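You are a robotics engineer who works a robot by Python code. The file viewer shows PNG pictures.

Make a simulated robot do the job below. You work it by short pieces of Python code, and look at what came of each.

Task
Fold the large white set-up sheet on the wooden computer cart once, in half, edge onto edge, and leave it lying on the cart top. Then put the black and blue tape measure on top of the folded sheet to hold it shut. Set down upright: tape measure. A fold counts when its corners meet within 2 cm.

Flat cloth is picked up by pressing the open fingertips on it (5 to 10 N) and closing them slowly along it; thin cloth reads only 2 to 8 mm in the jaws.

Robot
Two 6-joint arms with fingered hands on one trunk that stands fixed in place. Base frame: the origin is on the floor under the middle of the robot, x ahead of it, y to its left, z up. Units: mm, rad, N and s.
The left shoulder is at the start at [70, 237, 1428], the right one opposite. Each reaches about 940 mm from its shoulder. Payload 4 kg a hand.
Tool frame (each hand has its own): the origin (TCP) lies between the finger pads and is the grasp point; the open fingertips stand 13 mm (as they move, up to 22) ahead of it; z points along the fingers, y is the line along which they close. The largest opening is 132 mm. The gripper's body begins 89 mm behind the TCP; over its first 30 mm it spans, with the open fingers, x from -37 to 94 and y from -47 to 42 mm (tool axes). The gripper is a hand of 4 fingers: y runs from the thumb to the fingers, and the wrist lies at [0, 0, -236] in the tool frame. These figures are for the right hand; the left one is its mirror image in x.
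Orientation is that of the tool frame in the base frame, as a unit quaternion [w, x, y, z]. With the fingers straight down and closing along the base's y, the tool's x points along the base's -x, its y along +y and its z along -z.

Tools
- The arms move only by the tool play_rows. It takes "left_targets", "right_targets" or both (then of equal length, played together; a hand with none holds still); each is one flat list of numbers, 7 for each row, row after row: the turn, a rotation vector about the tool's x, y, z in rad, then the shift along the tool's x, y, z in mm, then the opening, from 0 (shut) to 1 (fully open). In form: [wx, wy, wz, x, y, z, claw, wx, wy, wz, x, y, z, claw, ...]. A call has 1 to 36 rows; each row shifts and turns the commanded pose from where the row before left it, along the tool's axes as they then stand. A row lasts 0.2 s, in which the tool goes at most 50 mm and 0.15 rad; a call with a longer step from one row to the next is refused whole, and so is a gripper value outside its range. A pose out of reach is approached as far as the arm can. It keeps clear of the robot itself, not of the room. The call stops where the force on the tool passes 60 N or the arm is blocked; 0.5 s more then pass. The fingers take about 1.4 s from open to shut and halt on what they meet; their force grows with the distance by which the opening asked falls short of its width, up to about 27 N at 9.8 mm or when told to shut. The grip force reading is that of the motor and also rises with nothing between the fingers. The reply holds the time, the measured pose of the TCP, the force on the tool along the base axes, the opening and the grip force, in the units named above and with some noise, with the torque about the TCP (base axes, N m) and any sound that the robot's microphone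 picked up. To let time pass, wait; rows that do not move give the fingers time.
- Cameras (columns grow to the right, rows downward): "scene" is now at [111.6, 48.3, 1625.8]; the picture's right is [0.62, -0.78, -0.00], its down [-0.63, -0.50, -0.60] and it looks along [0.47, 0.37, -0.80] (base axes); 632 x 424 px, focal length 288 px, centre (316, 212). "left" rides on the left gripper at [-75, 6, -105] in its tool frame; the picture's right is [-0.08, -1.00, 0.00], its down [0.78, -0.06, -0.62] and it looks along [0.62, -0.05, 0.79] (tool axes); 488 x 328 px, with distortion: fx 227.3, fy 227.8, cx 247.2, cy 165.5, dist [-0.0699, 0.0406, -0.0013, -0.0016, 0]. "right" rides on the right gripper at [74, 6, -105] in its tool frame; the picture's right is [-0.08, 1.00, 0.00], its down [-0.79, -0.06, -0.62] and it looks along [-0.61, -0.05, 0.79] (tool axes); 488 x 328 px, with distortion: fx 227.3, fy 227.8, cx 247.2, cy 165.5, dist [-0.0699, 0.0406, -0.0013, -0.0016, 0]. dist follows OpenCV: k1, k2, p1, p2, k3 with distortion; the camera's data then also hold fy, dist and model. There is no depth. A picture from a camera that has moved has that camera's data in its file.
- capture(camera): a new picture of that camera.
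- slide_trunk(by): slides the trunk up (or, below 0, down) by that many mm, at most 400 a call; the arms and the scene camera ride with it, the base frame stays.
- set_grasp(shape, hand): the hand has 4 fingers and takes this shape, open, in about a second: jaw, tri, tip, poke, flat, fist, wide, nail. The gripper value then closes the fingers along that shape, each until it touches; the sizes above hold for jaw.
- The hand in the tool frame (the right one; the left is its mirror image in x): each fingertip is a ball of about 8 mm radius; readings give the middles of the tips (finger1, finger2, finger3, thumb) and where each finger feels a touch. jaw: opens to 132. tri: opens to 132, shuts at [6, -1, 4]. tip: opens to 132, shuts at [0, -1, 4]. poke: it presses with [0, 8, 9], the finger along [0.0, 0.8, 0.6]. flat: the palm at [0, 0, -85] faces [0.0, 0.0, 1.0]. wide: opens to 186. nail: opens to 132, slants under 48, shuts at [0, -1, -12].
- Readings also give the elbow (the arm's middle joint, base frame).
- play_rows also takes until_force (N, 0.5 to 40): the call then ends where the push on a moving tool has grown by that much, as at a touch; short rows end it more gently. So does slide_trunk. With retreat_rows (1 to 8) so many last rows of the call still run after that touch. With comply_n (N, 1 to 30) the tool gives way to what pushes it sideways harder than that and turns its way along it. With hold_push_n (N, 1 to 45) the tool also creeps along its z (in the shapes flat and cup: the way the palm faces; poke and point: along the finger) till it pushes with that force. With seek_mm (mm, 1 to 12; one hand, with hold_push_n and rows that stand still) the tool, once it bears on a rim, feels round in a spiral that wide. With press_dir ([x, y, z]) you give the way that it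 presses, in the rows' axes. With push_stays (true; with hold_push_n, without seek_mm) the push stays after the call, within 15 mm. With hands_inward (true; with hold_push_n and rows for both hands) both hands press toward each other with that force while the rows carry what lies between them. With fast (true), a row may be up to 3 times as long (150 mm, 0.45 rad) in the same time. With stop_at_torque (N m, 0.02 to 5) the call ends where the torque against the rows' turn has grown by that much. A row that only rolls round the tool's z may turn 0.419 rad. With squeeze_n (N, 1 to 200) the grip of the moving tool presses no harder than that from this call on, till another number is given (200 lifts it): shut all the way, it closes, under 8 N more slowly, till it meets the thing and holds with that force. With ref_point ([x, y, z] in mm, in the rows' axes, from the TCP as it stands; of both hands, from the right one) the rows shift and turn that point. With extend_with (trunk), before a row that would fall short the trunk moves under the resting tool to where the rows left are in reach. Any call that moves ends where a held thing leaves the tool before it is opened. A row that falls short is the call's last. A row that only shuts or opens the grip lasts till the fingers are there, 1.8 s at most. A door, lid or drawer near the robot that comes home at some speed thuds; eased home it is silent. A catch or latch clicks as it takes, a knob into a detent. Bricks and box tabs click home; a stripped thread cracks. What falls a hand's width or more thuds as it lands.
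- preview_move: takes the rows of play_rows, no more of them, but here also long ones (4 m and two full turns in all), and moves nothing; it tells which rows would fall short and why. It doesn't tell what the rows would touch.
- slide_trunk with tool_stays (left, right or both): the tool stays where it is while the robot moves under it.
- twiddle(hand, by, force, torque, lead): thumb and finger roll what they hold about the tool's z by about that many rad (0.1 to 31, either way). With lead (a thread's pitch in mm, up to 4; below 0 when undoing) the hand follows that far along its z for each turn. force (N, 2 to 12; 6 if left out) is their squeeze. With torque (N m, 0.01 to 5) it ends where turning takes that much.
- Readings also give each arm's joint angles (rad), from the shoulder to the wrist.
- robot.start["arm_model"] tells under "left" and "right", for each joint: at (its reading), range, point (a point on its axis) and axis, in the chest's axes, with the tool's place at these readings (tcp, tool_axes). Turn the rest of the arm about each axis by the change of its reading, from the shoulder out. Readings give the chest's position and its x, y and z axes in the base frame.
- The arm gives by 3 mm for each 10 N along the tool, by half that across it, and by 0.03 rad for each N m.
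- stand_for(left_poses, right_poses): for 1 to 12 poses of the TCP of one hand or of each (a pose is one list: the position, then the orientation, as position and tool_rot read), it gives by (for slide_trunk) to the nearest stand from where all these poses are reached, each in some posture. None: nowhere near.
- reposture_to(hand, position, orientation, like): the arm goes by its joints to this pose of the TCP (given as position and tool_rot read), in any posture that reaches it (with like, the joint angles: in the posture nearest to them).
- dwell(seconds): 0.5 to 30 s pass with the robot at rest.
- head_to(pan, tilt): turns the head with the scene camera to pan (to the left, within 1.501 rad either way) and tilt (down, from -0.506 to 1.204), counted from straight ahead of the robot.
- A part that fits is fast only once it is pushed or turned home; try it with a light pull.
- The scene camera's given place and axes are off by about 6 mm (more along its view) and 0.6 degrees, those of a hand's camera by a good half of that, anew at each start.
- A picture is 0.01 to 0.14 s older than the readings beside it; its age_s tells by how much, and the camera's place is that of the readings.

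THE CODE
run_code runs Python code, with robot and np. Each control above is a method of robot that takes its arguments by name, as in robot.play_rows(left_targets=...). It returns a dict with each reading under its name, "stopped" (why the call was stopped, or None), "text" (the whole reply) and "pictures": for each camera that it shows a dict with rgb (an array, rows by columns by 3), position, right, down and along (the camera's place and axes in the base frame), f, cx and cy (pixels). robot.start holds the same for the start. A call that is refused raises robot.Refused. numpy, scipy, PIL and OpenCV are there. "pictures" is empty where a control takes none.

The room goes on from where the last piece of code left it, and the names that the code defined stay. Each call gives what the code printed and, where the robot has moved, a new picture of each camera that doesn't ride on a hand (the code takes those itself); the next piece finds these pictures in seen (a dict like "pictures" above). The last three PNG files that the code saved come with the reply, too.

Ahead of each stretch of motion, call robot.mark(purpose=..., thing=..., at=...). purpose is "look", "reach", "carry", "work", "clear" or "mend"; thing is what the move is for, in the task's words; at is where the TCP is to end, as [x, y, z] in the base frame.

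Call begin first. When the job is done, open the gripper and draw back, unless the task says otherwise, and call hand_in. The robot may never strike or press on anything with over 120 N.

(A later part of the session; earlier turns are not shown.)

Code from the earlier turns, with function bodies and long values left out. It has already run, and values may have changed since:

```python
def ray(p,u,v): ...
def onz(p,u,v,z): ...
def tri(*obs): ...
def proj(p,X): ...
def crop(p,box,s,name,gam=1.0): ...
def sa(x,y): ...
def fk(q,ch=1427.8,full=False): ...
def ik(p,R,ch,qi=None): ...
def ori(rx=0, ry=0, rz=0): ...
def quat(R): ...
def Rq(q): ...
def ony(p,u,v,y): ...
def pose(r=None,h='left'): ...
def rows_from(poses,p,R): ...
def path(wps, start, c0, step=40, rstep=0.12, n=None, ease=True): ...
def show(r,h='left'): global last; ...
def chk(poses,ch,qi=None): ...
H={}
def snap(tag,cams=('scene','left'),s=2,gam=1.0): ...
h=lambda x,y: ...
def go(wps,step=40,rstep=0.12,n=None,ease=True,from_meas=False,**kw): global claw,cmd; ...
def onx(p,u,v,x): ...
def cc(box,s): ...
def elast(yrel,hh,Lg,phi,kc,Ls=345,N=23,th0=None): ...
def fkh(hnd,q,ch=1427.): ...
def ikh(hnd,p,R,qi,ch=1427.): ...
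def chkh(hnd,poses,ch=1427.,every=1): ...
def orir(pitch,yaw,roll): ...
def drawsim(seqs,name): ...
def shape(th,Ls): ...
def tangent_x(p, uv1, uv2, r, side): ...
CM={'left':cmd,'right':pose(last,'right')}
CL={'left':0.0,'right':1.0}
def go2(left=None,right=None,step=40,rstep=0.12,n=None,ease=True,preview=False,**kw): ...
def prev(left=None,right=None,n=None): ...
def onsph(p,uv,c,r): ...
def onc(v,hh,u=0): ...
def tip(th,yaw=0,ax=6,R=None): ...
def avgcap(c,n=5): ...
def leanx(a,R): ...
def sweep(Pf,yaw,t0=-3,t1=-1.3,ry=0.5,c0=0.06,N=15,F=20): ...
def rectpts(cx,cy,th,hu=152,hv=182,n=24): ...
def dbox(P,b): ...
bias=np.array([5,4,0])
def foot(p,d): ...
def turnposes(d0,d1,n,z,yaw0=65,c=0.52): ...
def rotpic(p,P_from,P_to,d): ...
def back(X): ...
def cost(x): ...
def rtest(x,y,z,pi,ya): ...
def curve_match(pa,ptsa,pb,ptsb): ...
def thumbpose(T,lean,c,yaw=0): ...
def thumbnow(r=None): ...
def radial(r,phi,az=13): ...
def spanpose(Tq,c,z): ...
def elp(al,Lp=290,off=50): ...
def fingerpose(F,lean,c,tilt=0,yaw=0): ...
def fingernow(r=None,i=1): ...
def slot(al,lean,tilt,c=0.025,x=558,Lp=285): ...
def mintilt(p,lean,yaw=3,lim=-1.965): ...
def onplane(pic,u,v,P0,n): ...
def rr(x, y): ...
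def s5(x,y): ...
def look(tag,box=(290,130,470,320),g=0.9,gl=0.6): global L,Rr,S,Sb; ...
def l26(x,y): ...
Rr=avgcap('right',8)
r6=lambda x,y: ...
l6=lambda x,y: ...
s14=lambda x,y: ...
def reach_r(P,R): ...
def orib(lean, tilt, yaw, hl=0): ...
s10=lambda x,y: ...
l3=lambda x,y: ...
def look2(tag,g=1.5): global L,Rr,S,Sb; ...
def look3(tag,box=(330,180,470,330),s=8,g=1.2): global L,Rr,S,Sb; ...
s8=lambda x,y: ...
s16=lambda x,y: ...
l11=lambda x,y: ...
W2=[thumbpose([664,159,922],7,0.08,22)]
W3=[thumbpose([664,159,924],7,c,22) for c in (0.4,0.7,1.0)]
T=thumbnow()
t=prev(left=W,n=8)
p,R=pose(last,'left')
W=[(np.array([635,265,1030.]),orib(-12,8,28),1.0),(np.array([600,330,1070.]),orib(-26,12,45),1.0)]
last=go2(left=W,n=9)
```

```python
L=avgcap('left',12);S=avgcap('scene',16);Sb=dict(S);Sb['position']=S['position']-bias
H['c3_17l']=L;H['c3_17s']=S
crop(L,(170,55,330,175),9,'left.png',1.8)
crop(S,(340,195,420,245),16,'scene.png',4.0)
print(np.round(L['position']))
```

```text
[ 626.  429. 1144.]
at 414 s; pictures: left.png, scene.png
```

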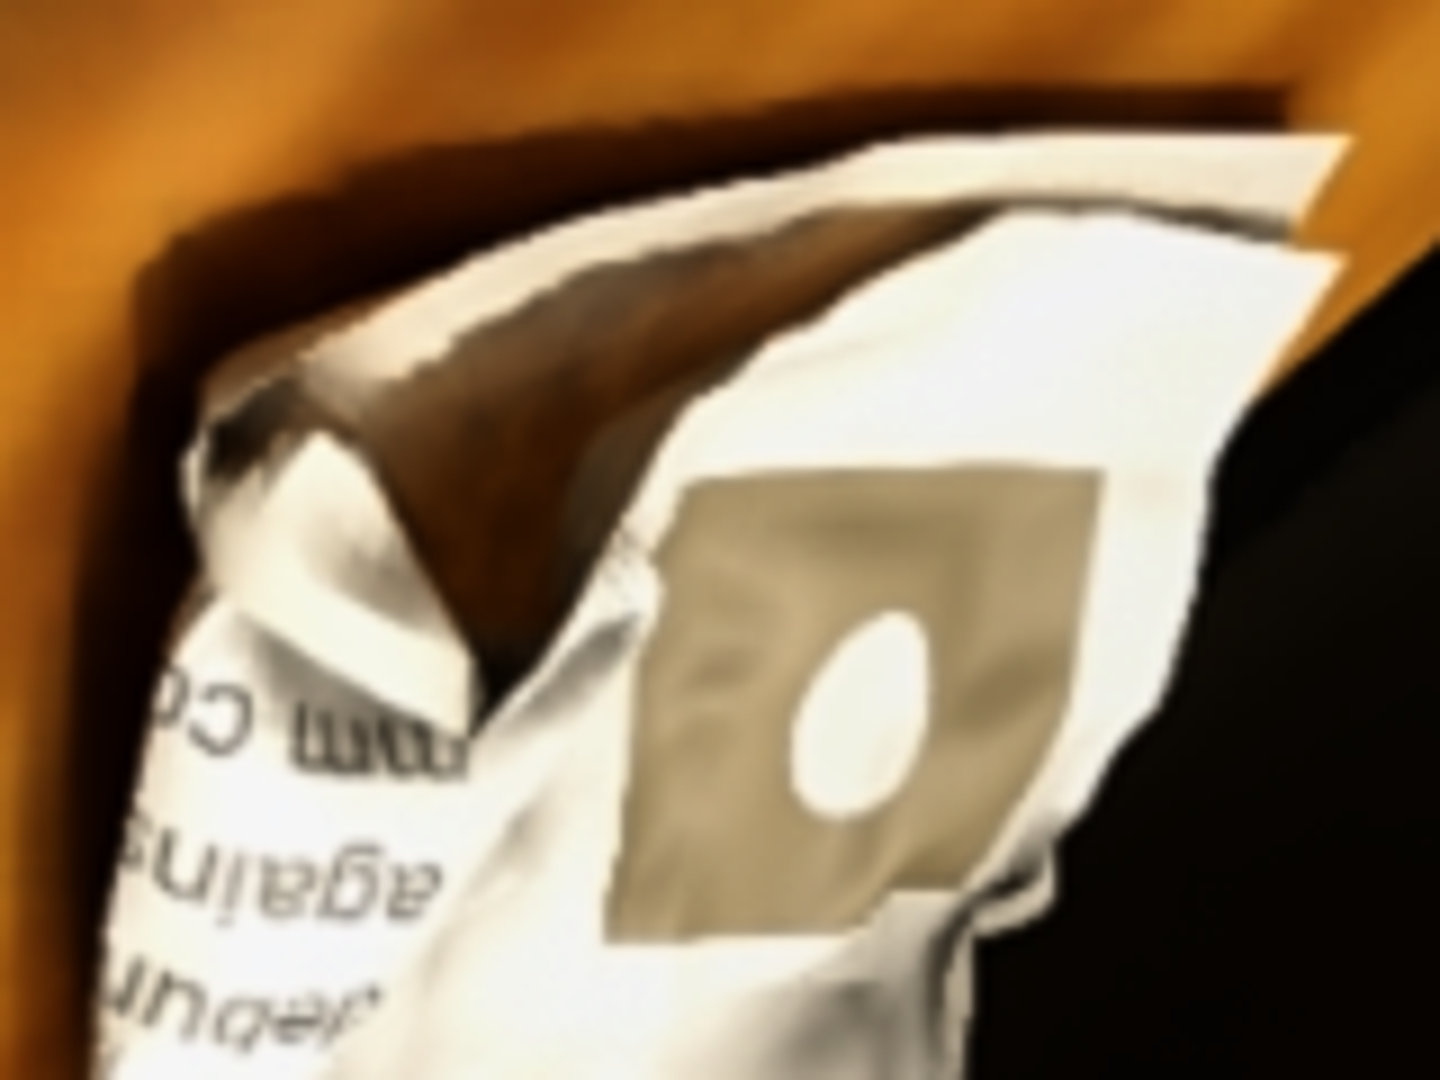

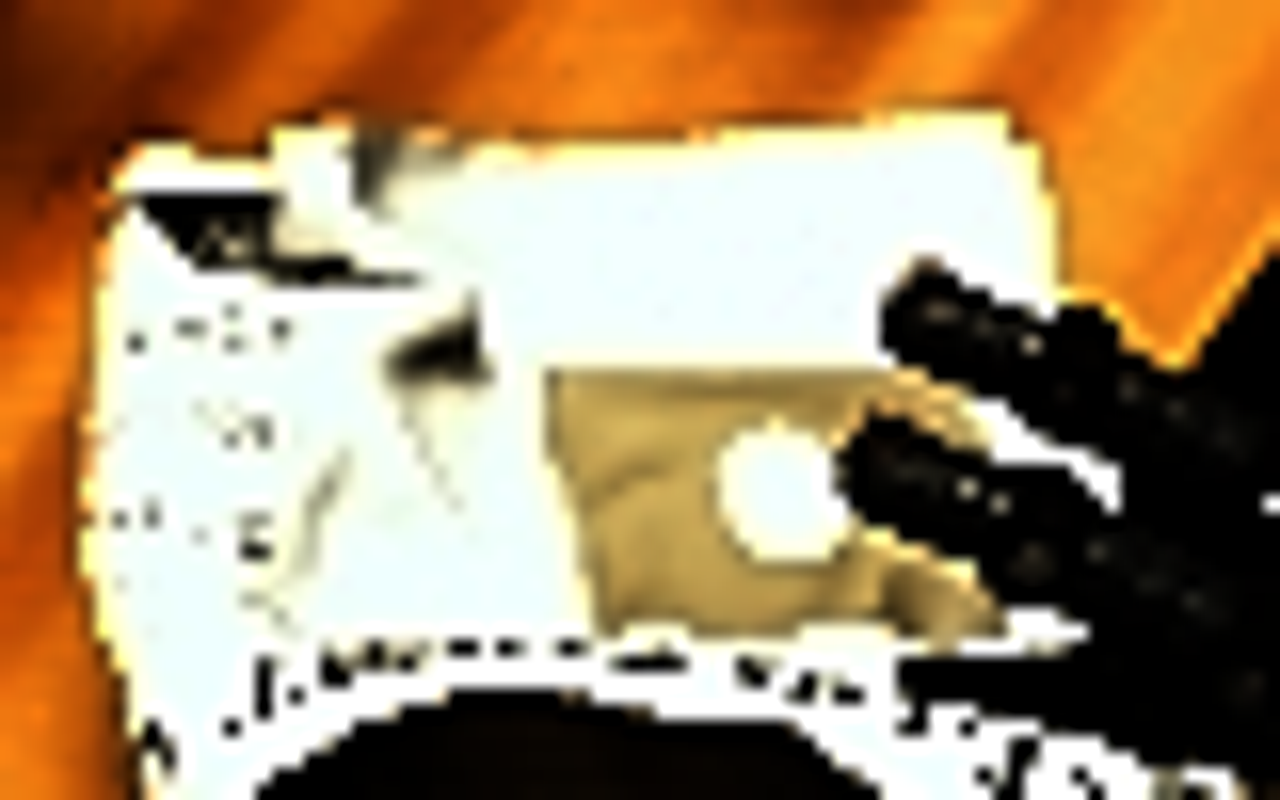

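```python
s16=lambda x,y:(340+x/16-0.5,195+y/16-0.5)
l9=lambda x,y:(170+x/9-0.5,55+y/9-0.5)
for nm,a,b in (('tan deep far',(548,372),(680,487)),('tan deep near',(598,636),(605,942)),('oval',(780,492),(862,715)),('Afar',(1045,145),(1345,258)),('Bfar',(1005,112),(1355,137)),('peak',(430,285),(478,735)),('ear',(275,130),(325,430)),('F1',(125,155),(190,470)),('mm',(270,325),(400,745))):
    X,e=tri((Sb,*s16(*a)),(L,*l9(*b)));print(nm,np.round(X),round(e[0],1))
print('Afar R',tri((Rr,*rr(906,610)),(L,*l9(1345,258))))
print('Bfar R',tri((Rr,*rr(908,668)),(L,*l9(1355,137))))
fe=[(1005,112),(900,110),(700,135),(500,140),(400,128),(275,130),(275,160),(125,150)]
print('top far edge');curve_match(L,[l9(*p_) for p_ in [(1120,212),(1020,208),(850,300),(700,410),(600,580),(480,720)]],Sb,[s16(*p_) for p_ in fe])
print('bottom far edge',[np.round(onz(L,*l9(*p_),922)).tolist() for p_ in [(1355,137),(1100,132),(880,147),(600,220),(310,355)]])
print('Bnear',[np.round(onz(Sb,*s8(762,992),z)).tolist() for z in (916,935)],'Anear',tri((Sb,*s8(808,808)),(Rr,*rr(174,738))))
```

```text
tan deep far [604. 223. 932.] 3.3
tan deep near [547. 182. 952.] 3.0
oval [599. 173. 944.] 2.3
Afar [700. 174. 941.] 4.6
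Bfar [710. 185. 933.] 3.8
peak [573. 244. 969.] 10.7
ear [590. 288. 963.] 11.0
F1 [574. 303. 964.] 4.4
mm [560. 258. 966.] 1.1
Afar R (array([698.14, 174.19, 940.09]), [np.float64(3.230048304960117), np.float64(3.2300483049600435)])
Bfar R (array([708.45, 176.52, 918.62]), [np.float64(3.5273709124616484), np.float64(3.527370912461471)])
top far edge
[670. 220. 943.] 0.5 26
[660. 232. 942.] 0.4 33
[635. 250. 952.] 0.0 43
[613. 265. 965.] 0.2 61
[594. 270. 980.] 0.1 69
[575. 273. 987.] 0.4 92
bottom far edge [[710.0, 176.0, 922.0], [678.0, 213.0, 922.0], [652.0, 238.0, 922.0], [618.0, 261.0, 922.0], [580.0, 277.0, 922.0]]
Bnear [[483.0, 35.0, 916.0], [473.0, 35.0, 935.0]] Anear (array([ 481.32,   51.08, 1022.86]), [np.float64(2.910910281524609), np.float64(2.9109102815247145)])
at 414 s; pictures: none, as the robot has not moved
```

```python
Rl=ori(0,0,40)
W=[(np.array([625,240,1020.]),orib(-8,7,41),0.45),(np.array([622,200,958.]),Rl,0.25),(np.array([622,200,938.]),Rl,0.25)]
t=prev(left=W,n=10);print(t)
if 'every row' in t:
    robot.mark(purpose='reach',thing='set-up sheet',at=[622,200,930])
    last=go2(left=W,n=11)
    last=go2(left=[(np.array([622,200,926.]),Rl,0.25)],n=4,ease=False,until_force=7)
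    CM['left']=pose(last,'left')
    last=go2(left=[(*CM['left'],0.25)],n=3,ease=False,hold_push_n=8)
    print(np.round(fingernow()),np.round(thumbnow()))
    look3('c3_18',box=(315,165,455,315),g=1.0)
```

```text
10 rows: every row is in reach
t 416.9 stopped None
  position [623.0, 199.4, 937.5]
  tool_rot [0.0, -0.342, 0.94, 0.001]
  wrist_force [-0.4, 0.1, -0.6]
  wrist_torque [-0.01, 0.0, 0.0]
  finger_gap 32.2
  grip_force 0.1
  fingertips [[-23.4, 23.4, 4.9], [0.3, 23.7, 5.4], [22.9, 24.5, 5.2], [0.2, -26.2, 4.2]]
  joint angles [0.543, -0.075, 0.0, 1.227, -0.07, -1.768, 2.293]
  chest [-0.3, -0.1, 1426.5]
  > left joints allow a turn about the tool's z of: [5.236, -0.698]
t 418.4 stopped stopped in row 4 (left hand): the force on the tool changed by as much as was asked; the commanded pose now lies on the row's line, as far along as the tool got
  position [623.0, 199.9, 931.0]
  tool_rot [0.0, -0.342, 0.94, 0.002]
  wrist_force [0.1, -1.1, 2.4]
  wrist_torque [0.01, 0.05, 0.01]
  finger_gap 33.0
  grip_force 0.1
  fingertips [[-22.3, 25.5, 5.6], [0.3, 23.7, 5.4], [22.9, 24.5, 5.2], [0.2, -26.2, 4.2]]
  joint angles [0.541, -0.075, 0.0, 1.21, -0.068, -1.752, 2.295]
  chest [0.3, -0.7, 1426.5]
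  > left joints allow a turn about the tool's z of: [5.236, -0.698]
  > stopped in row 4 (left hand): the force on the tool changed by as much as was asked; the commanded pose now lies on the row's line, as far along as the tool got
t 419.3 stopped None
  position [623.0, 200.1, 930.5]
  tool_rot [0.001, -0.342, 0.94, 0.002]
  wrist_force [-0.3, -1.1, 6.5]
  wrist_torque [0.03, 0.05, 0.01]
  finger_gap 33.6
  grip_force 0.0
  fingertips [[-23.7, 24.3, 4.3], [0.3, 23.7, 5.4], [22.9, 24.5, 5.2], [0.5, -26.3, 2.6]]
  joint angles [0.541, -0.073, 0.0, 1.206, -0.068, -1.749, 2.295]
  chest [-0.2, -1.0, 1426.6]
  > left joints allow a turn about the tool's z of: [5.236, -0.698]
[608. 218. 925.] [640. 180. 928.]
at 419 s; pictures: scene, scene.png, left.png, r_rot.png
```

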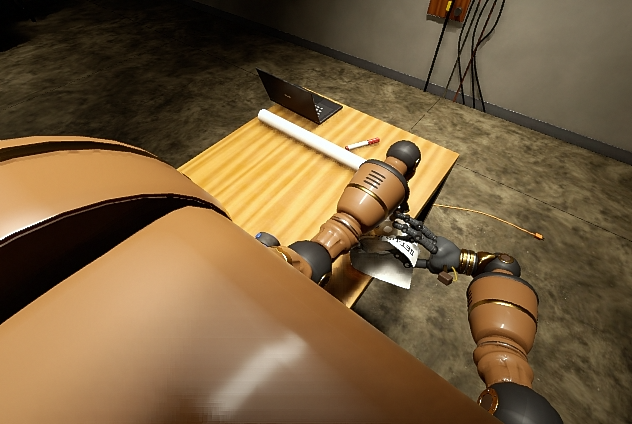

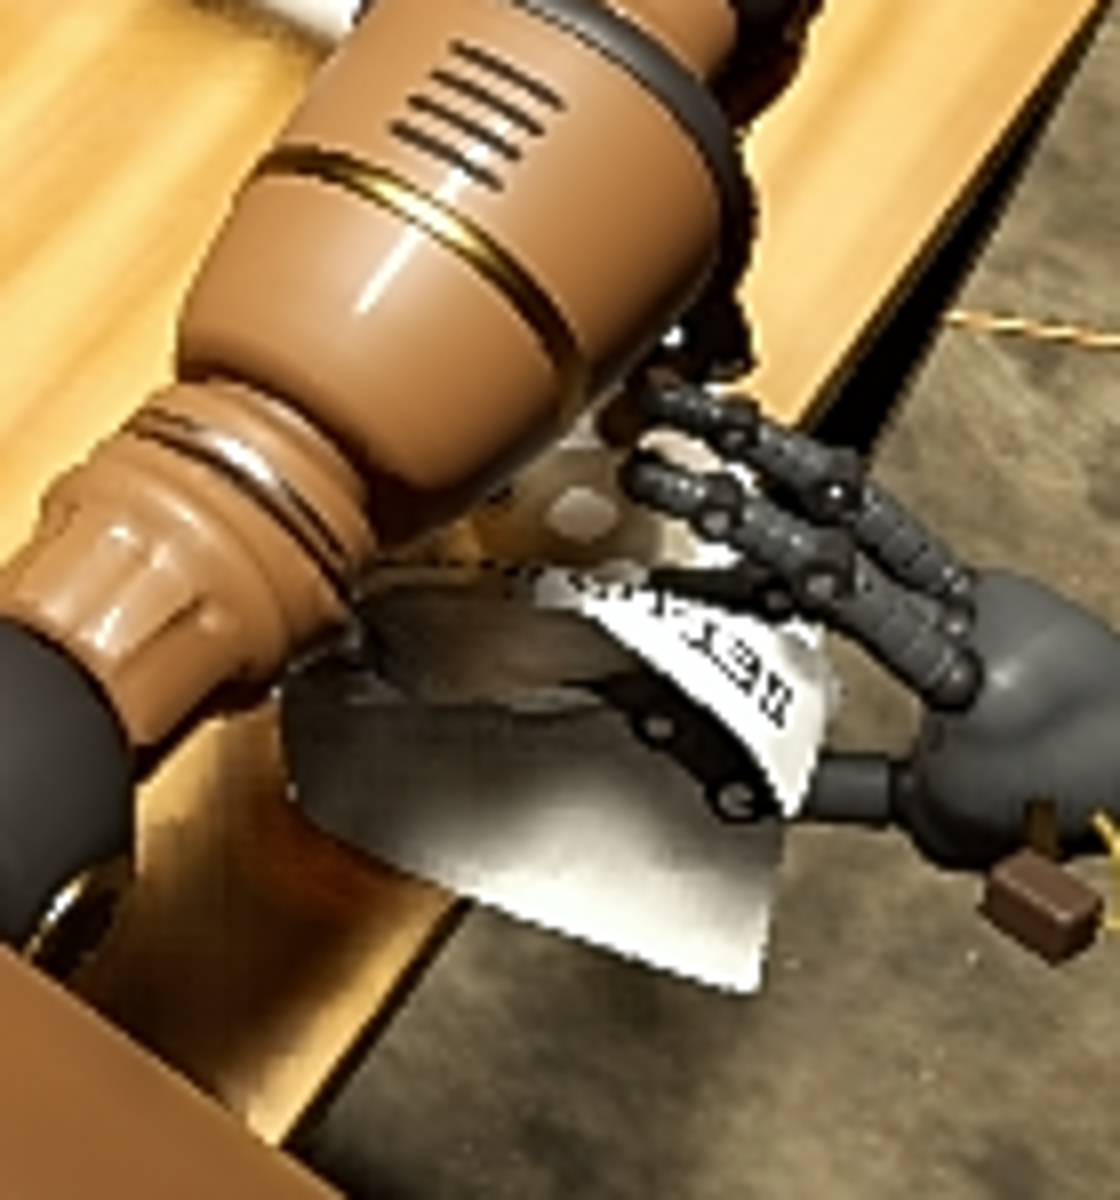

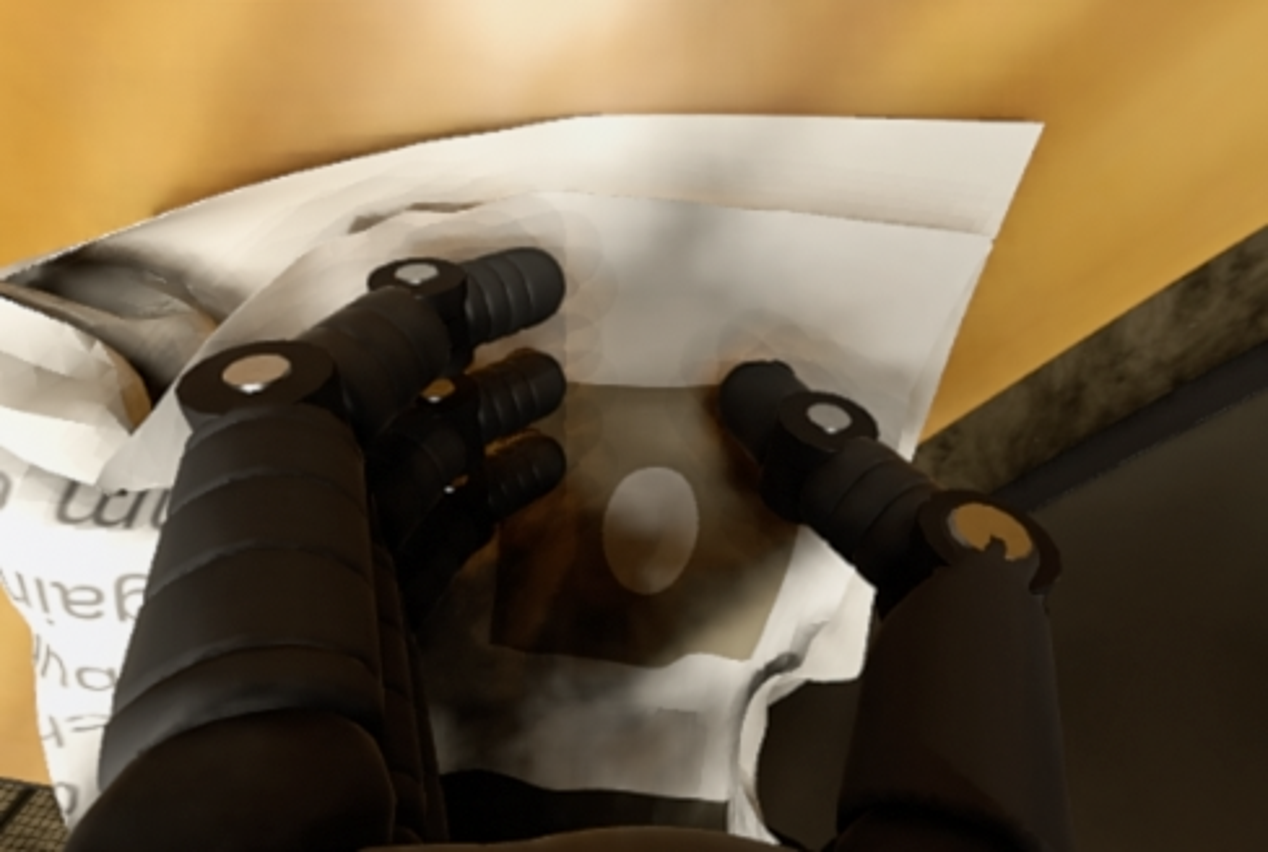

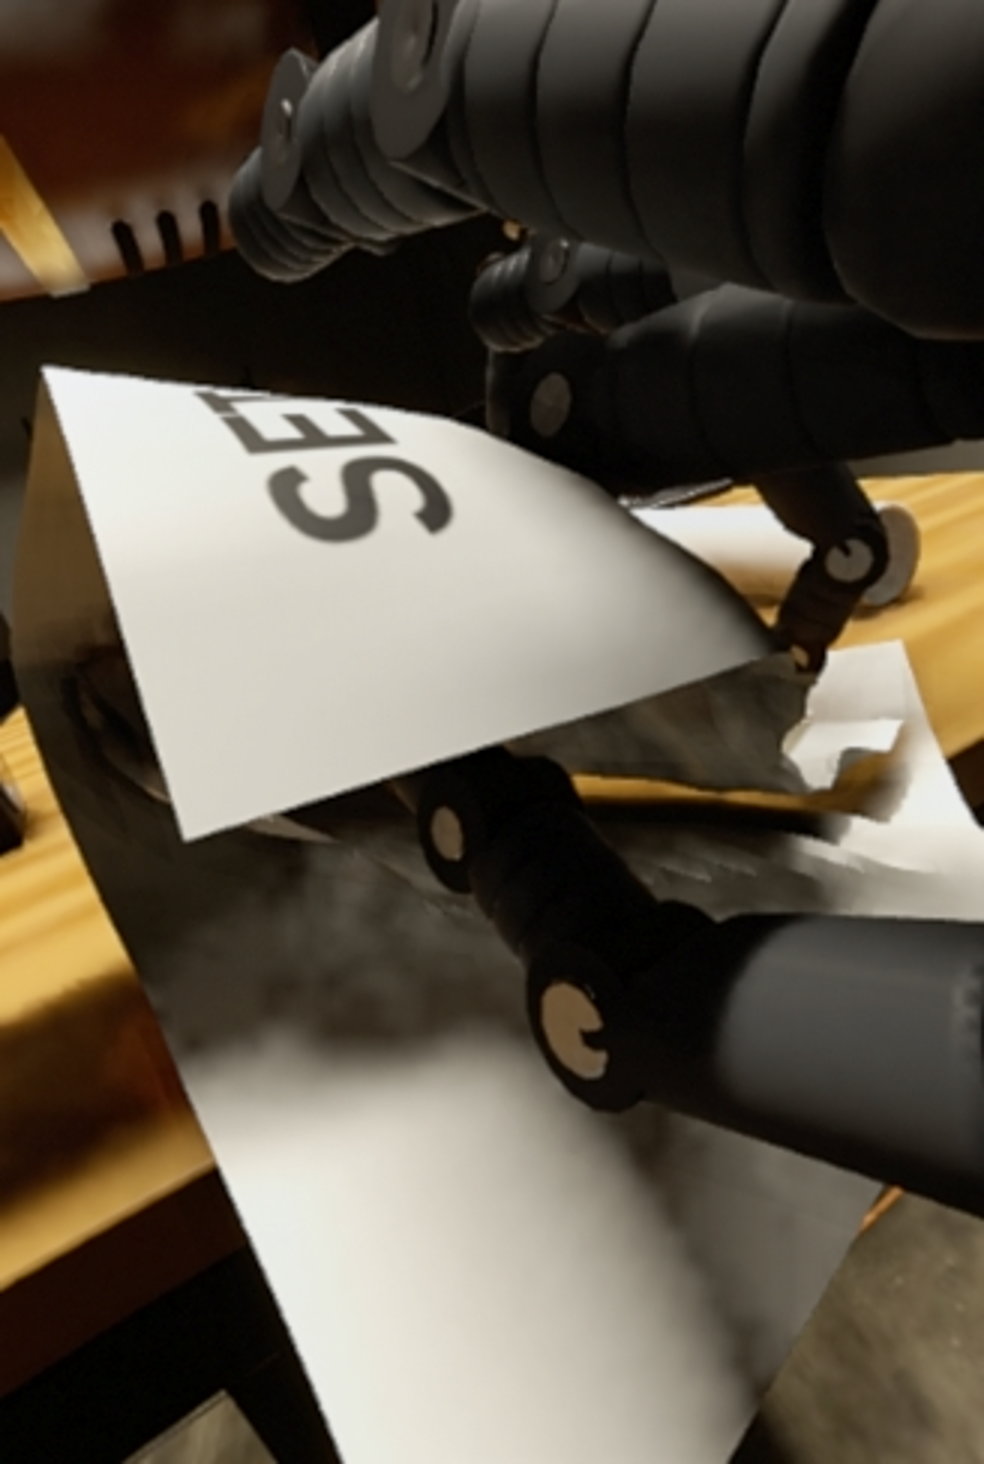

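```python
p,R=pose(last,'right');CM['right']=(p,R)
W=[(p+[12,-45,-6],orir(6,15,-78),0.45),(np.array([540,12,978.]),orir(6,8,-84),0.4)]
t=prev(right=W,n=8);print(t)
if 'every row' in t:
    robot.mark(purpose='clear',thing='set-up sheet',at=[540,12,978])
    last=go2(right=[(p,R,0.4)],n=3,ease=False)
    last=go2(right=W,n=9)
    print(last['left_wrist_force'])
    look3('c3_19',box=(315,165,455,315),g=1.0)
```

```text
8 rows: every row is in reach
t 422.3 stopped None
  position [515.3, 121.6, 989.4]
  tool_rot [-0.224, 0.014, 0.75, 0.622]
  wrist_force [-0.4, -0.7, 0.1]
  wrist_torque [-0.01, 0.01, -0.01]
  finger_gap 52.5
  grip_force 0.0
  fingertips [[23.3, 101.9, -12.5], [-0.4, 33.6, 4.7], [-23.8, 102.9, -12.2], [0.7, -36.1, 3.8]]
  joint angles [0.541, -0.218, 0.0, 0.733, 1.208, -1.688, -1.504]
  chest [-1.8, -0.3, 1427.3]
  > right joints allow a turn about the tool's z of: [4.363, -1.396]
t 424.5 stopped None
  position [540.8, 12.3, 976.4]
  tool_rot [-0.078, -0.013, 0.742, 0.666]
  wrist_force [0.4, -0.3, -0.1]
  wrist_torque [-0.02, -0.02, 0.0]
  finger_gap 52.9
  grip_force 0.2
  fingertips [[23.3, 98.1, -7.7], [1.7, 34.5, 5.2], [-23.1, 99.8, -10.4], [0.7, -36.1, 3.8]]
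  joint angles [0.435, -0.026, 0.0, 0.888, 1.417, -1.658, -1.731]
  chest [-1.9, -0.1, 1427.3]
  > right joints allow a turn about the tool's z of: [4.712, -1.222]
[-1.1, 1.5, 6.2]
at 424 s; pictures: scene, scene.png, left.png, r_rot.png
```

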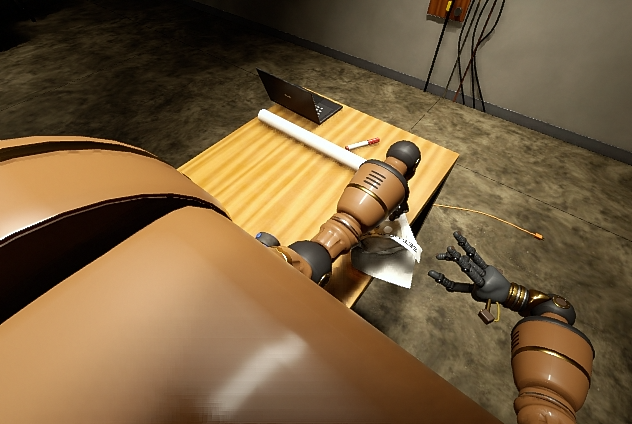

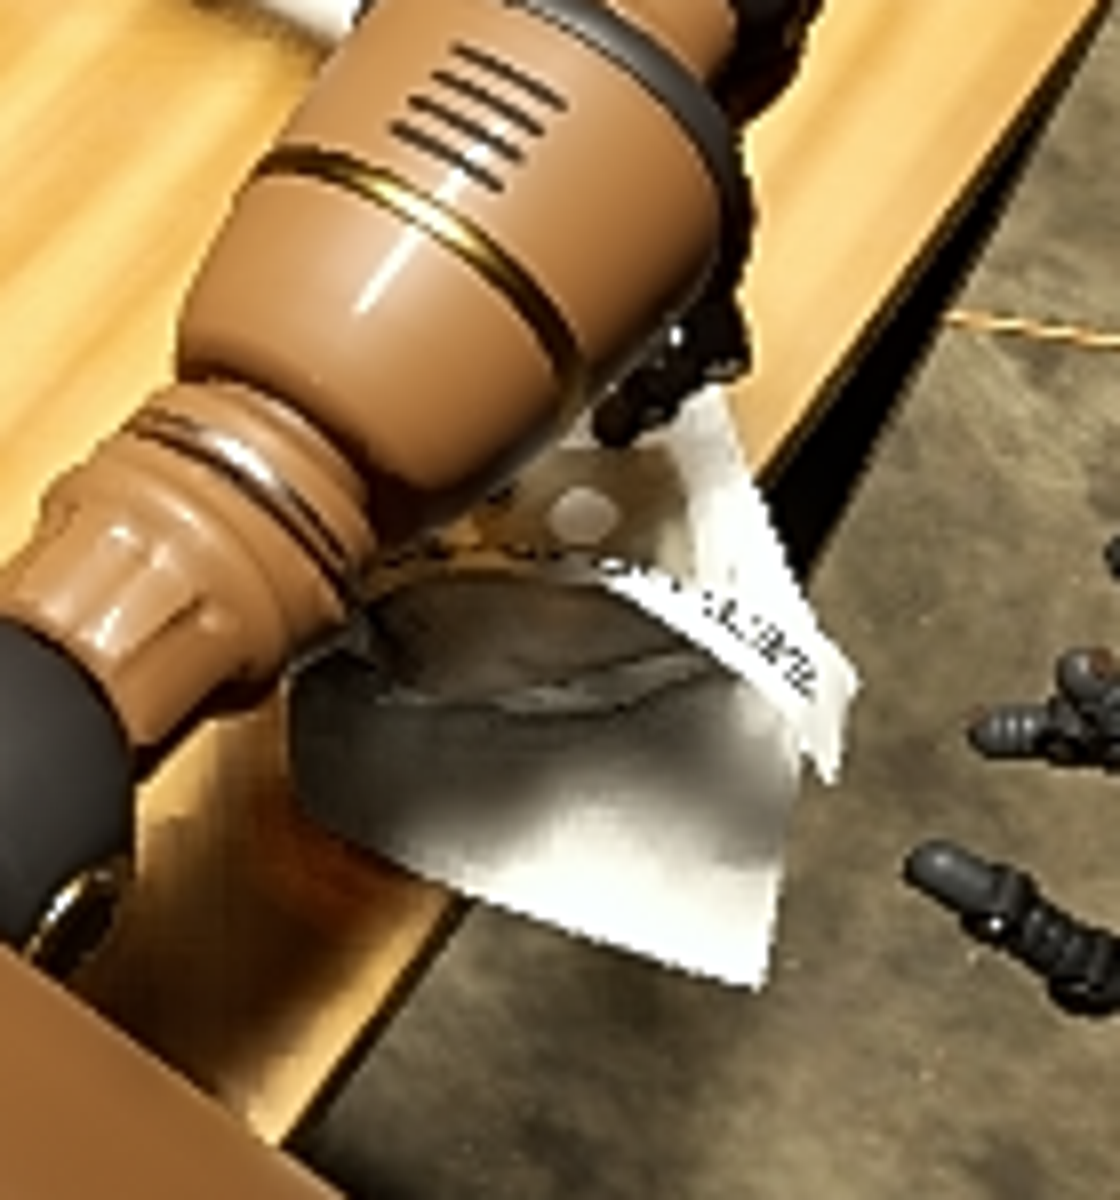

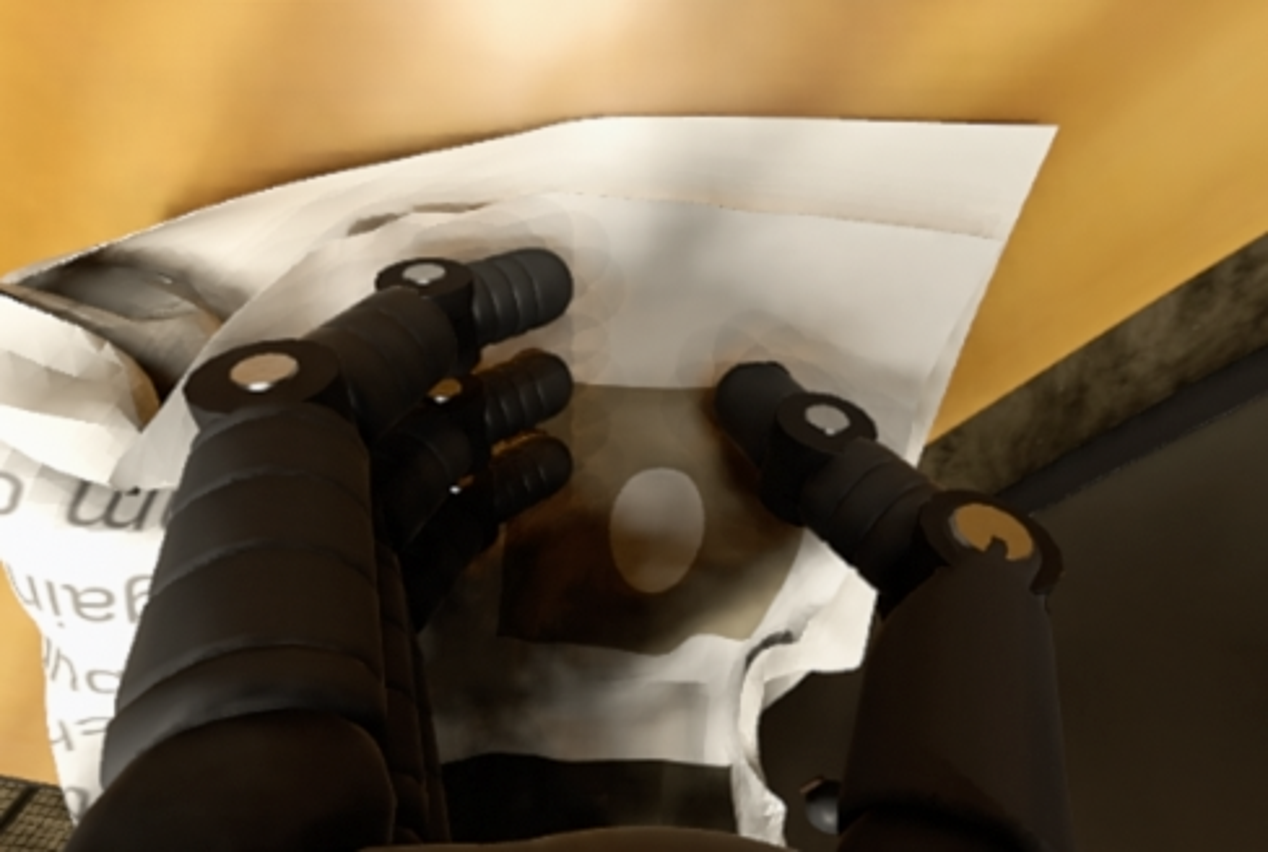

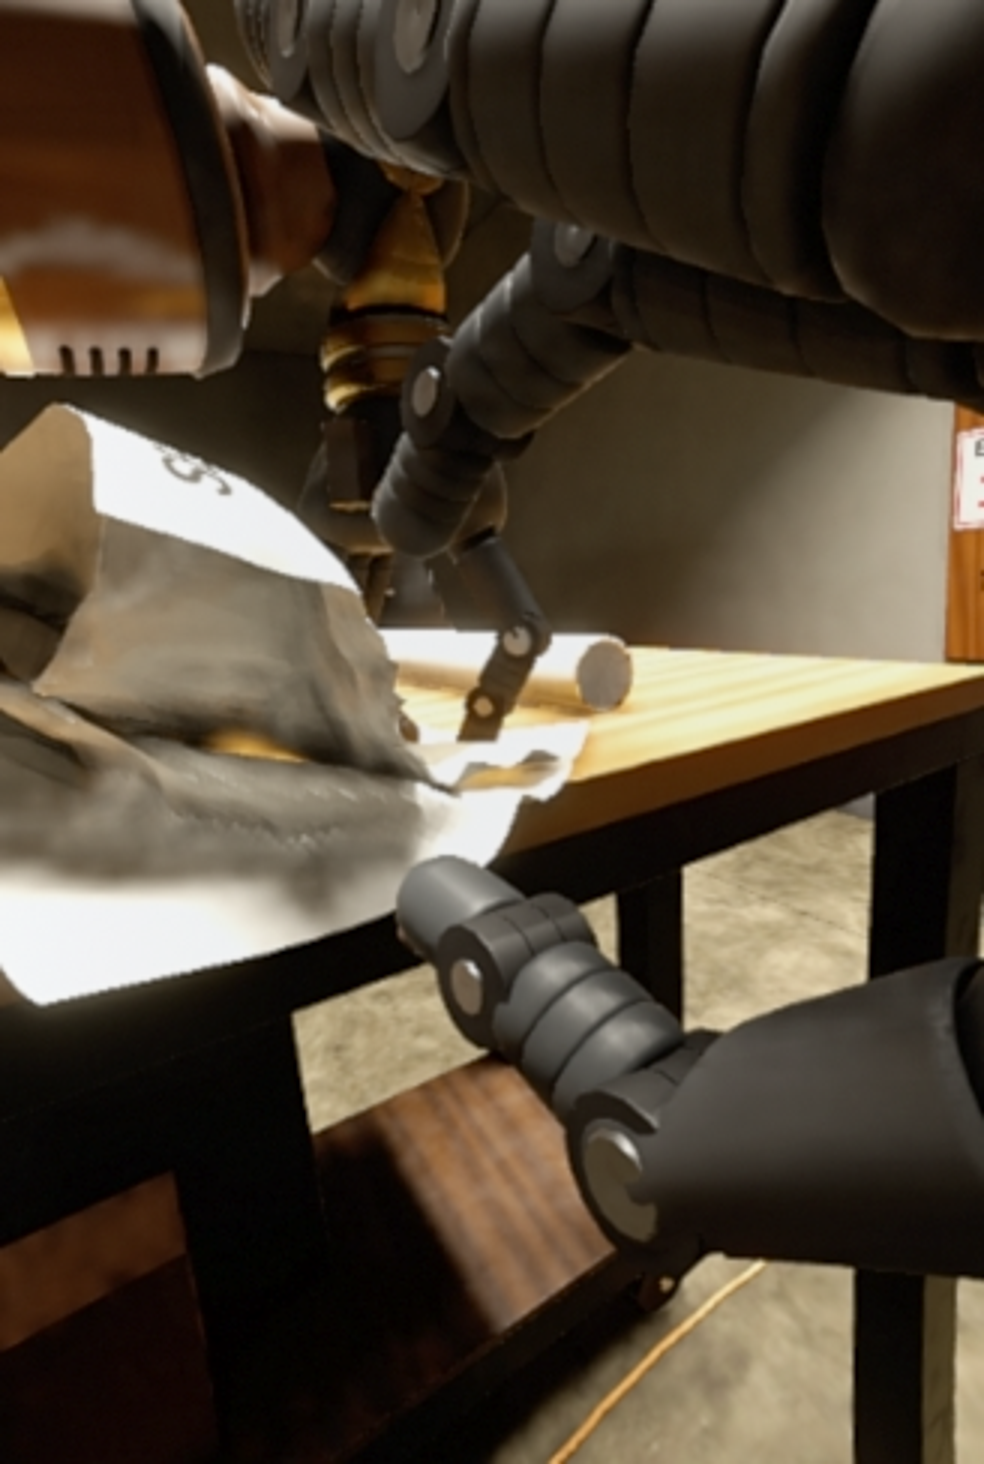

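```python
p,R=pose(last,'left');CM['left']=(p,R)
robot.mark(purpose='work',thing='set-up sheet',at=[626,215,930])
last=go2(left=[(np.array([626,215,p[2]]),ori(0,0,28),0.25)],n=7,hold_push_n=6)
T=thumbnow();print(np.round(T,1))
T[2]=925.5
last=go2(left=[thumbpose(T,10,0.25,21)],n=5,hold_push_n=12)
T=thumbnow();print(np.round(T,1),np.round(fingernow(),1))
def stroke(T,yaw,c0,c1,l0,l1,n,force,lag=1.2):
    s=np.r_[0,np.cumsum(np.r_[0.4,0.8,np.ones(n-4),0.8,0.4])];s/=s[-1]
    P=[]
    for i in range(1,n+2):
        a=s[min(i,n)];b=np.interp(i-lag,np.arange(n+1),s)
        w=thumbpose(T,l0+(l1-l0)*a,c0+(c1-c0)*a,yaw);P.append((w[0],w[1],c0+(c1-c0)*b))
    P.append((P[-1][0],P[-1][1],c1))
    r=robot.play_rows(left_targets=rows_from(P,*CM['left']),hold_push_n=force);show(r,'left')
    CM['left']=pose(r,'left');CL['left']=c1
    return r
last=stroke(T,21,0.25,0.85,10,6,14,12)
print(np.round(thumbnow(),1),np.round(fingernow(),1))
look3('c3_20',box=(315,165,455,315),g=1.0)
```

```text
t 426.2 stopped None
  position [625.3, 212.5, 929.1]
  tool_rot [0.001, -0.246, 0.969, -0.004]
  wrist_force [0.6, -0.5, 5.3]
  wrist_torque [-0.01, 0.01, 0.03]
  finger_gap 31.7
  grip_force 0.3
  fingertips [[-23.1, 21.7, 5.4], [0.2, 21.6, 4.1], [23.3, 22.3, 5.1], [0.1, -25.7, 3.2]]
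  joint angles [0.546, -0.045, 0.0, 1.201, -0.033, -1.742, 2.086]
  chest [-1.7, -0.3, 1427.3]
  > left joints allow a turn about the tool's z of: [5.061, -0.873]
[637.5 189.8 926.1]
t 427.6 stopped None
  position [629.9, 210.5, 933.1]
  tool_rot [-0.012, -0.181, 0.98, 0.078]
  wrist_force [1.6, -3.3, 13.8]
  wrist_torque [-0.37, -0.13, 0.06]
  finger_gap 32.2
  grip_force 0.8
  fingertips [[-22.6, 23.0, 5.1], [0.2, 21.6, 4.1], [23.6, 22.5, 4.6], [-0.3, -24.9, 2.9]]
  joint angles [0.614, -0.11, 0.0, 1.08, -0.239, -1.758, 1.963]
  chest [-1.0, -0.8, 1427.3]
  > left_touch: [-, -, -, [2.3, -26.0, 14.0]]
  > left joints allow a turn about the tool's z of: [4.887, -1.047]
[638.8 188.1 926.3] [621.9 231.  932.4]
t 431.8 stopped None
  position [616.3, 250.6, 935.6]
  tool_rot [-0.013, -0.181, 0.982, 0.054]
  wrist_force [-1.6, 2.8, 11.2]
  wrist_torque [-0.28, -0.06, 0.0]
  finger_gap 111.8
  grip_force 0.0
  fingertips [[-22.7, 64.3, 4.7], [-0.8, 65.8, 5.0], [23.0, 70.3, 4.1], [-0.6, -60.6, 4.3]]
  joint angles [0.555, -0.017, 0.0, 1.201, -0.117, -1.803, 1.922]
  chest [-0.8, -0.5, 1427.3]
  > left joints allow a turn about the tool's z of: [4.887, -1.047]
[638.1 195.  924.6] [593.5 312.5 937.9]
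at 433 s; pictures: scene, scene.png, left.png, r_rot.png
```

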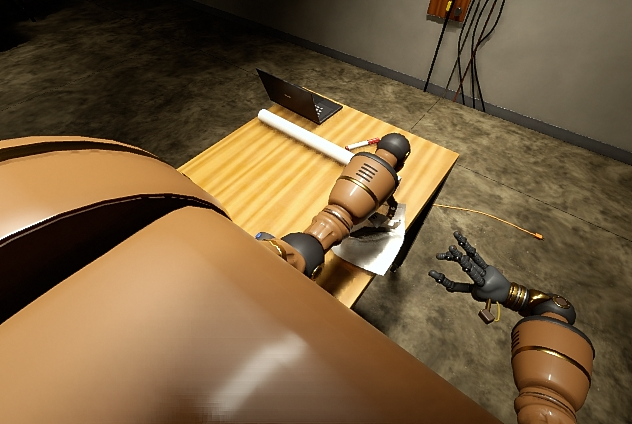

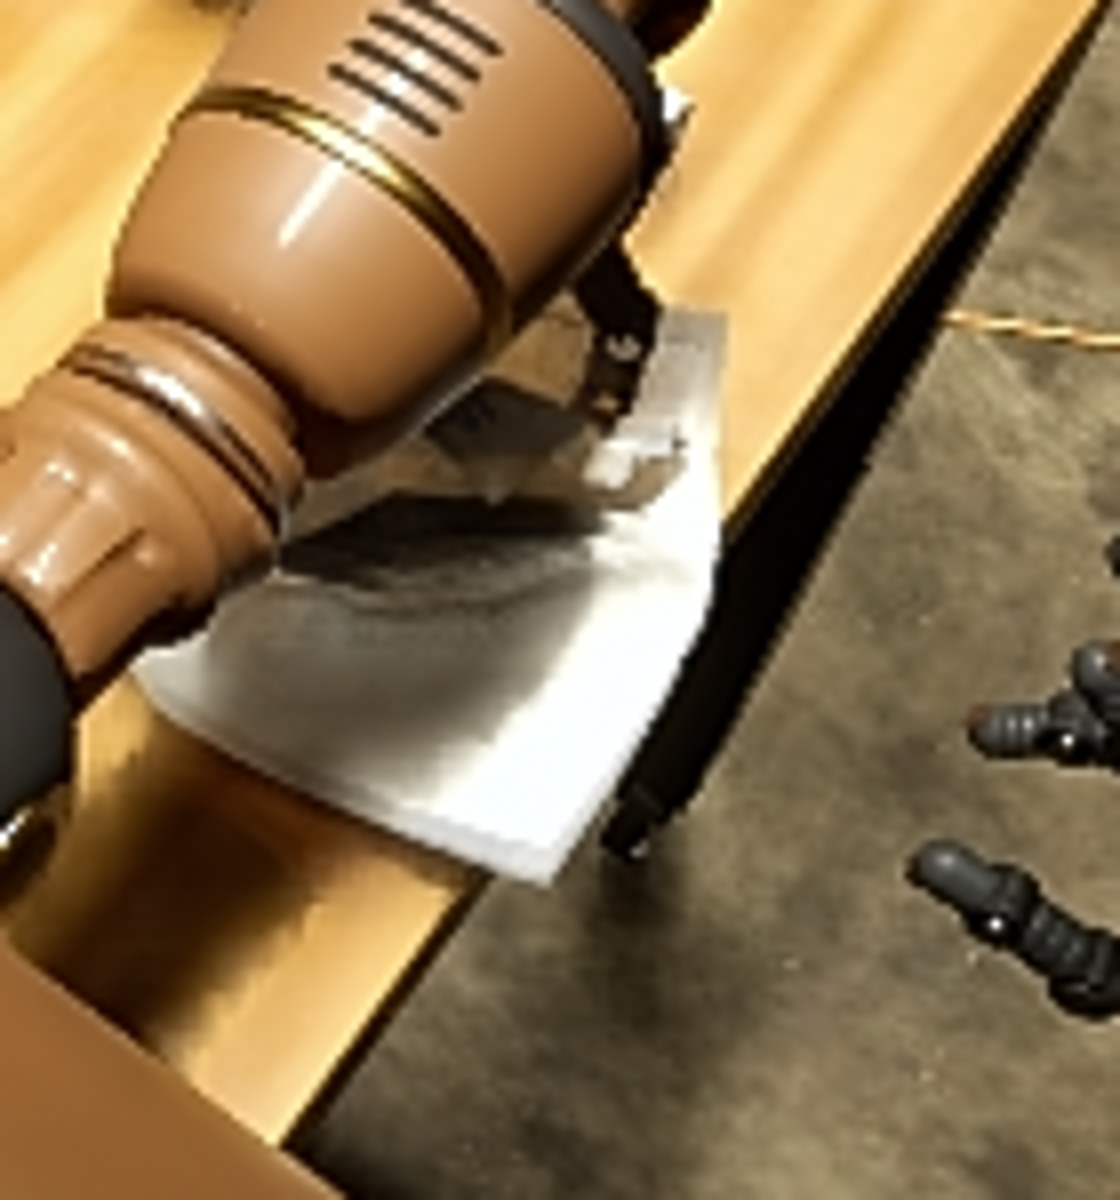

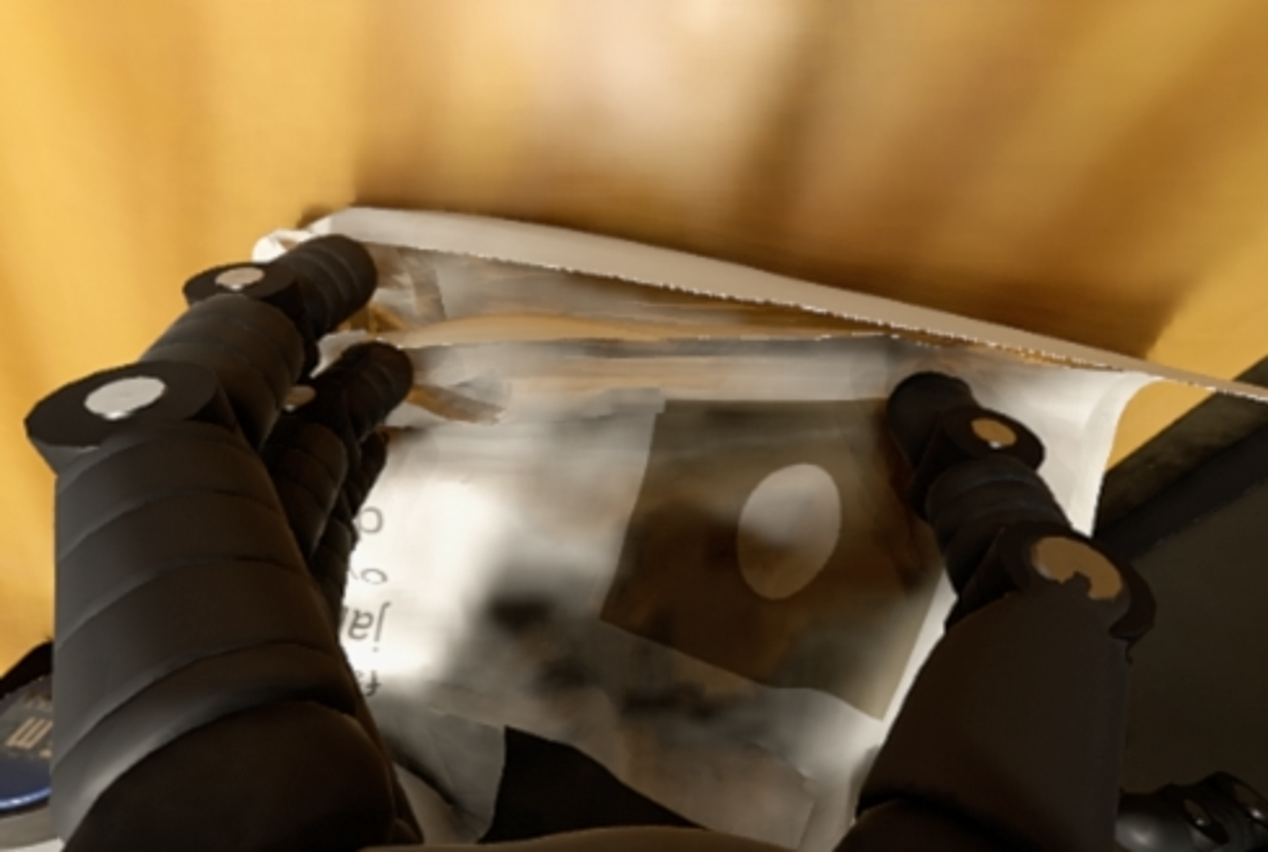

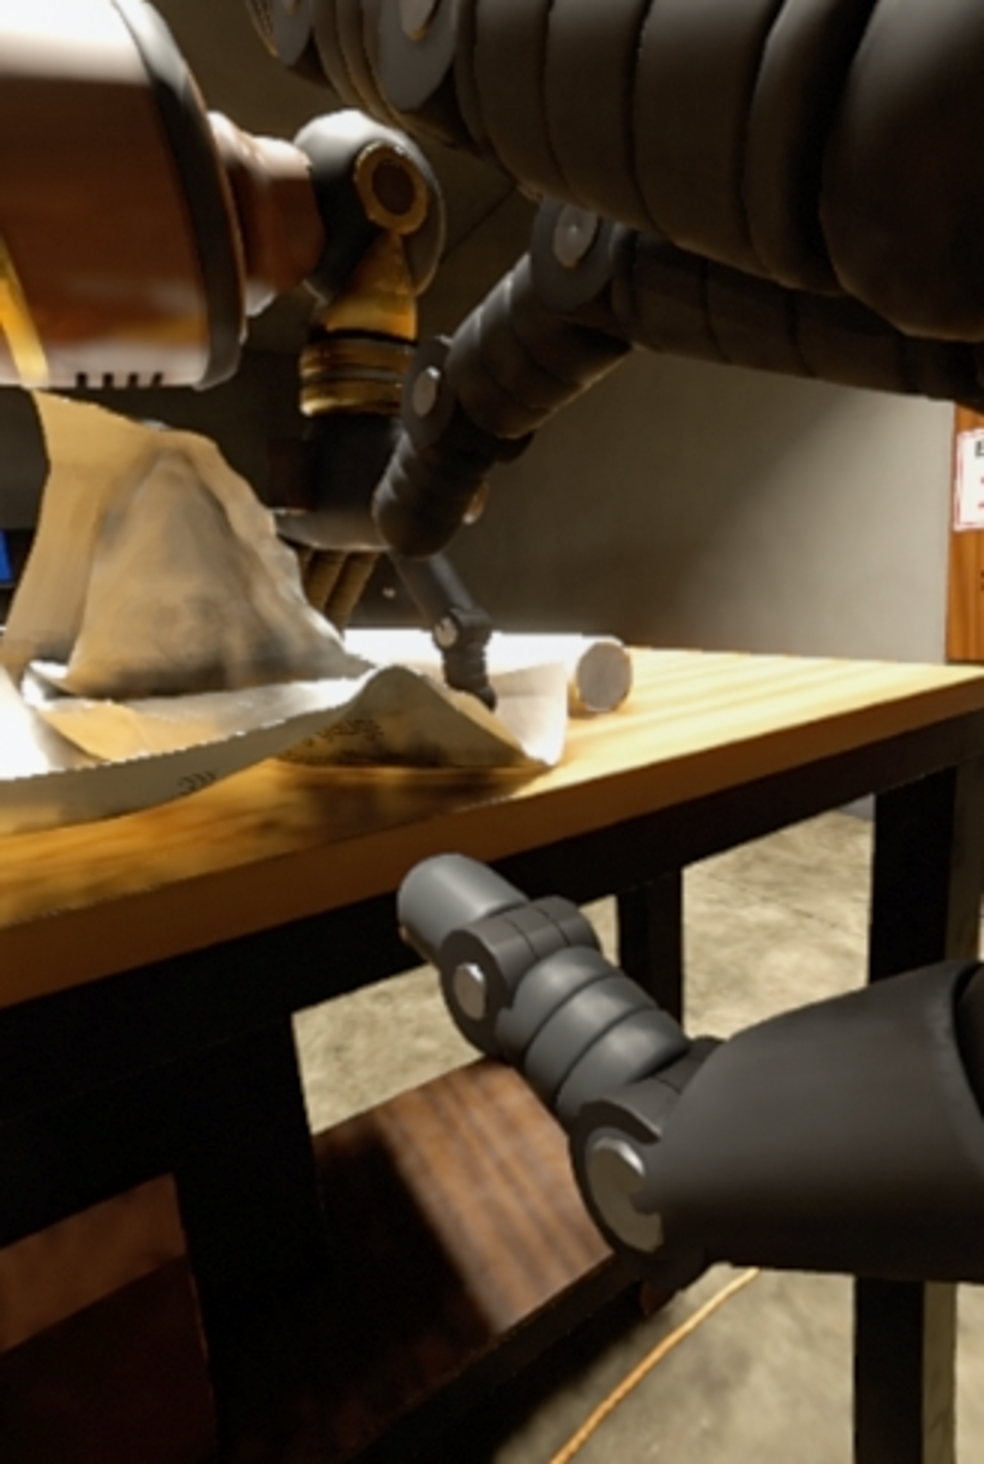

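```python
T=thumbnow()
robot.mark(purpose='look',thing='set-up sheet',at=[630,380,1075])
w=thumbpose(T+[0,0,1],9,0.76,21)
last=go2(left=[w],n=3,ease=False)
W=[(w[0]+[3,-4,40],ori(5,0,21),0.76),(np.array([640,290,1040.]),orib(-10,9,26),0.85),(np.array([635,385,1080.]),orib(-24,10,45),1.0)]
print(prev(left=W,n=10))
last=go2(left=W,n=12)
look3('c3_21',box=(290,140,440,300),g=2.0)
```

```text
t 434.5 stopped None
  position [616.3, 250.1, 938.4]
  tool_rot [-0.012, -0.18, 0.981, 0.074]
  wrist_force [0.3, -2.5, 8.4]
  wrist_torque [-0.52, -0.2, -0.03]
  finger_gap 105.9
  grip_force 2.7
  fingertips [[-23.6, 59.9, 4.6], [0.2, 55.5, 5.0], [23.0, 62.5, 6.3], [0.8, -64.4, 2.7]]
  joint angles [0.56, -0.04, 0.0, 1.194, -0.178, -1.806, 1.918]
  chest [-0.6, -0.3, 1427.2]
  > left joints allow a turn about the tool's z of: [4.887, -1.047]
10 rows: every row is in reach
t 437.5 stopped None
  position [632.7, 385.0, 1075.9]
  tool_rot [0.0, -0.389, 0.895, -0.217]
  wrist_force [-0.4, -0.4, 0.2]
  wrist_torque [-0.01, 0.0, 0.01]
  finger_gap 131.1
  grip_force 0.2
  fingertips [[-23.8, 74.0, 5.5], [0.5, 74.6, 4.8], [22.9, 74.8, 5.3], [-0.7, -76.1, 3.9]]
  joint angles [0.6, 0.532, 0.0, 1.321, 0.899, -1.803, 2.388]
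  chest [-0.6, -0.8, 1427.0]
  > left joints allow a turn about the tool's z of: [5.236, -0.524]
at 438 s; pictures: scene, scene.png, left.png, r_rot.png
```

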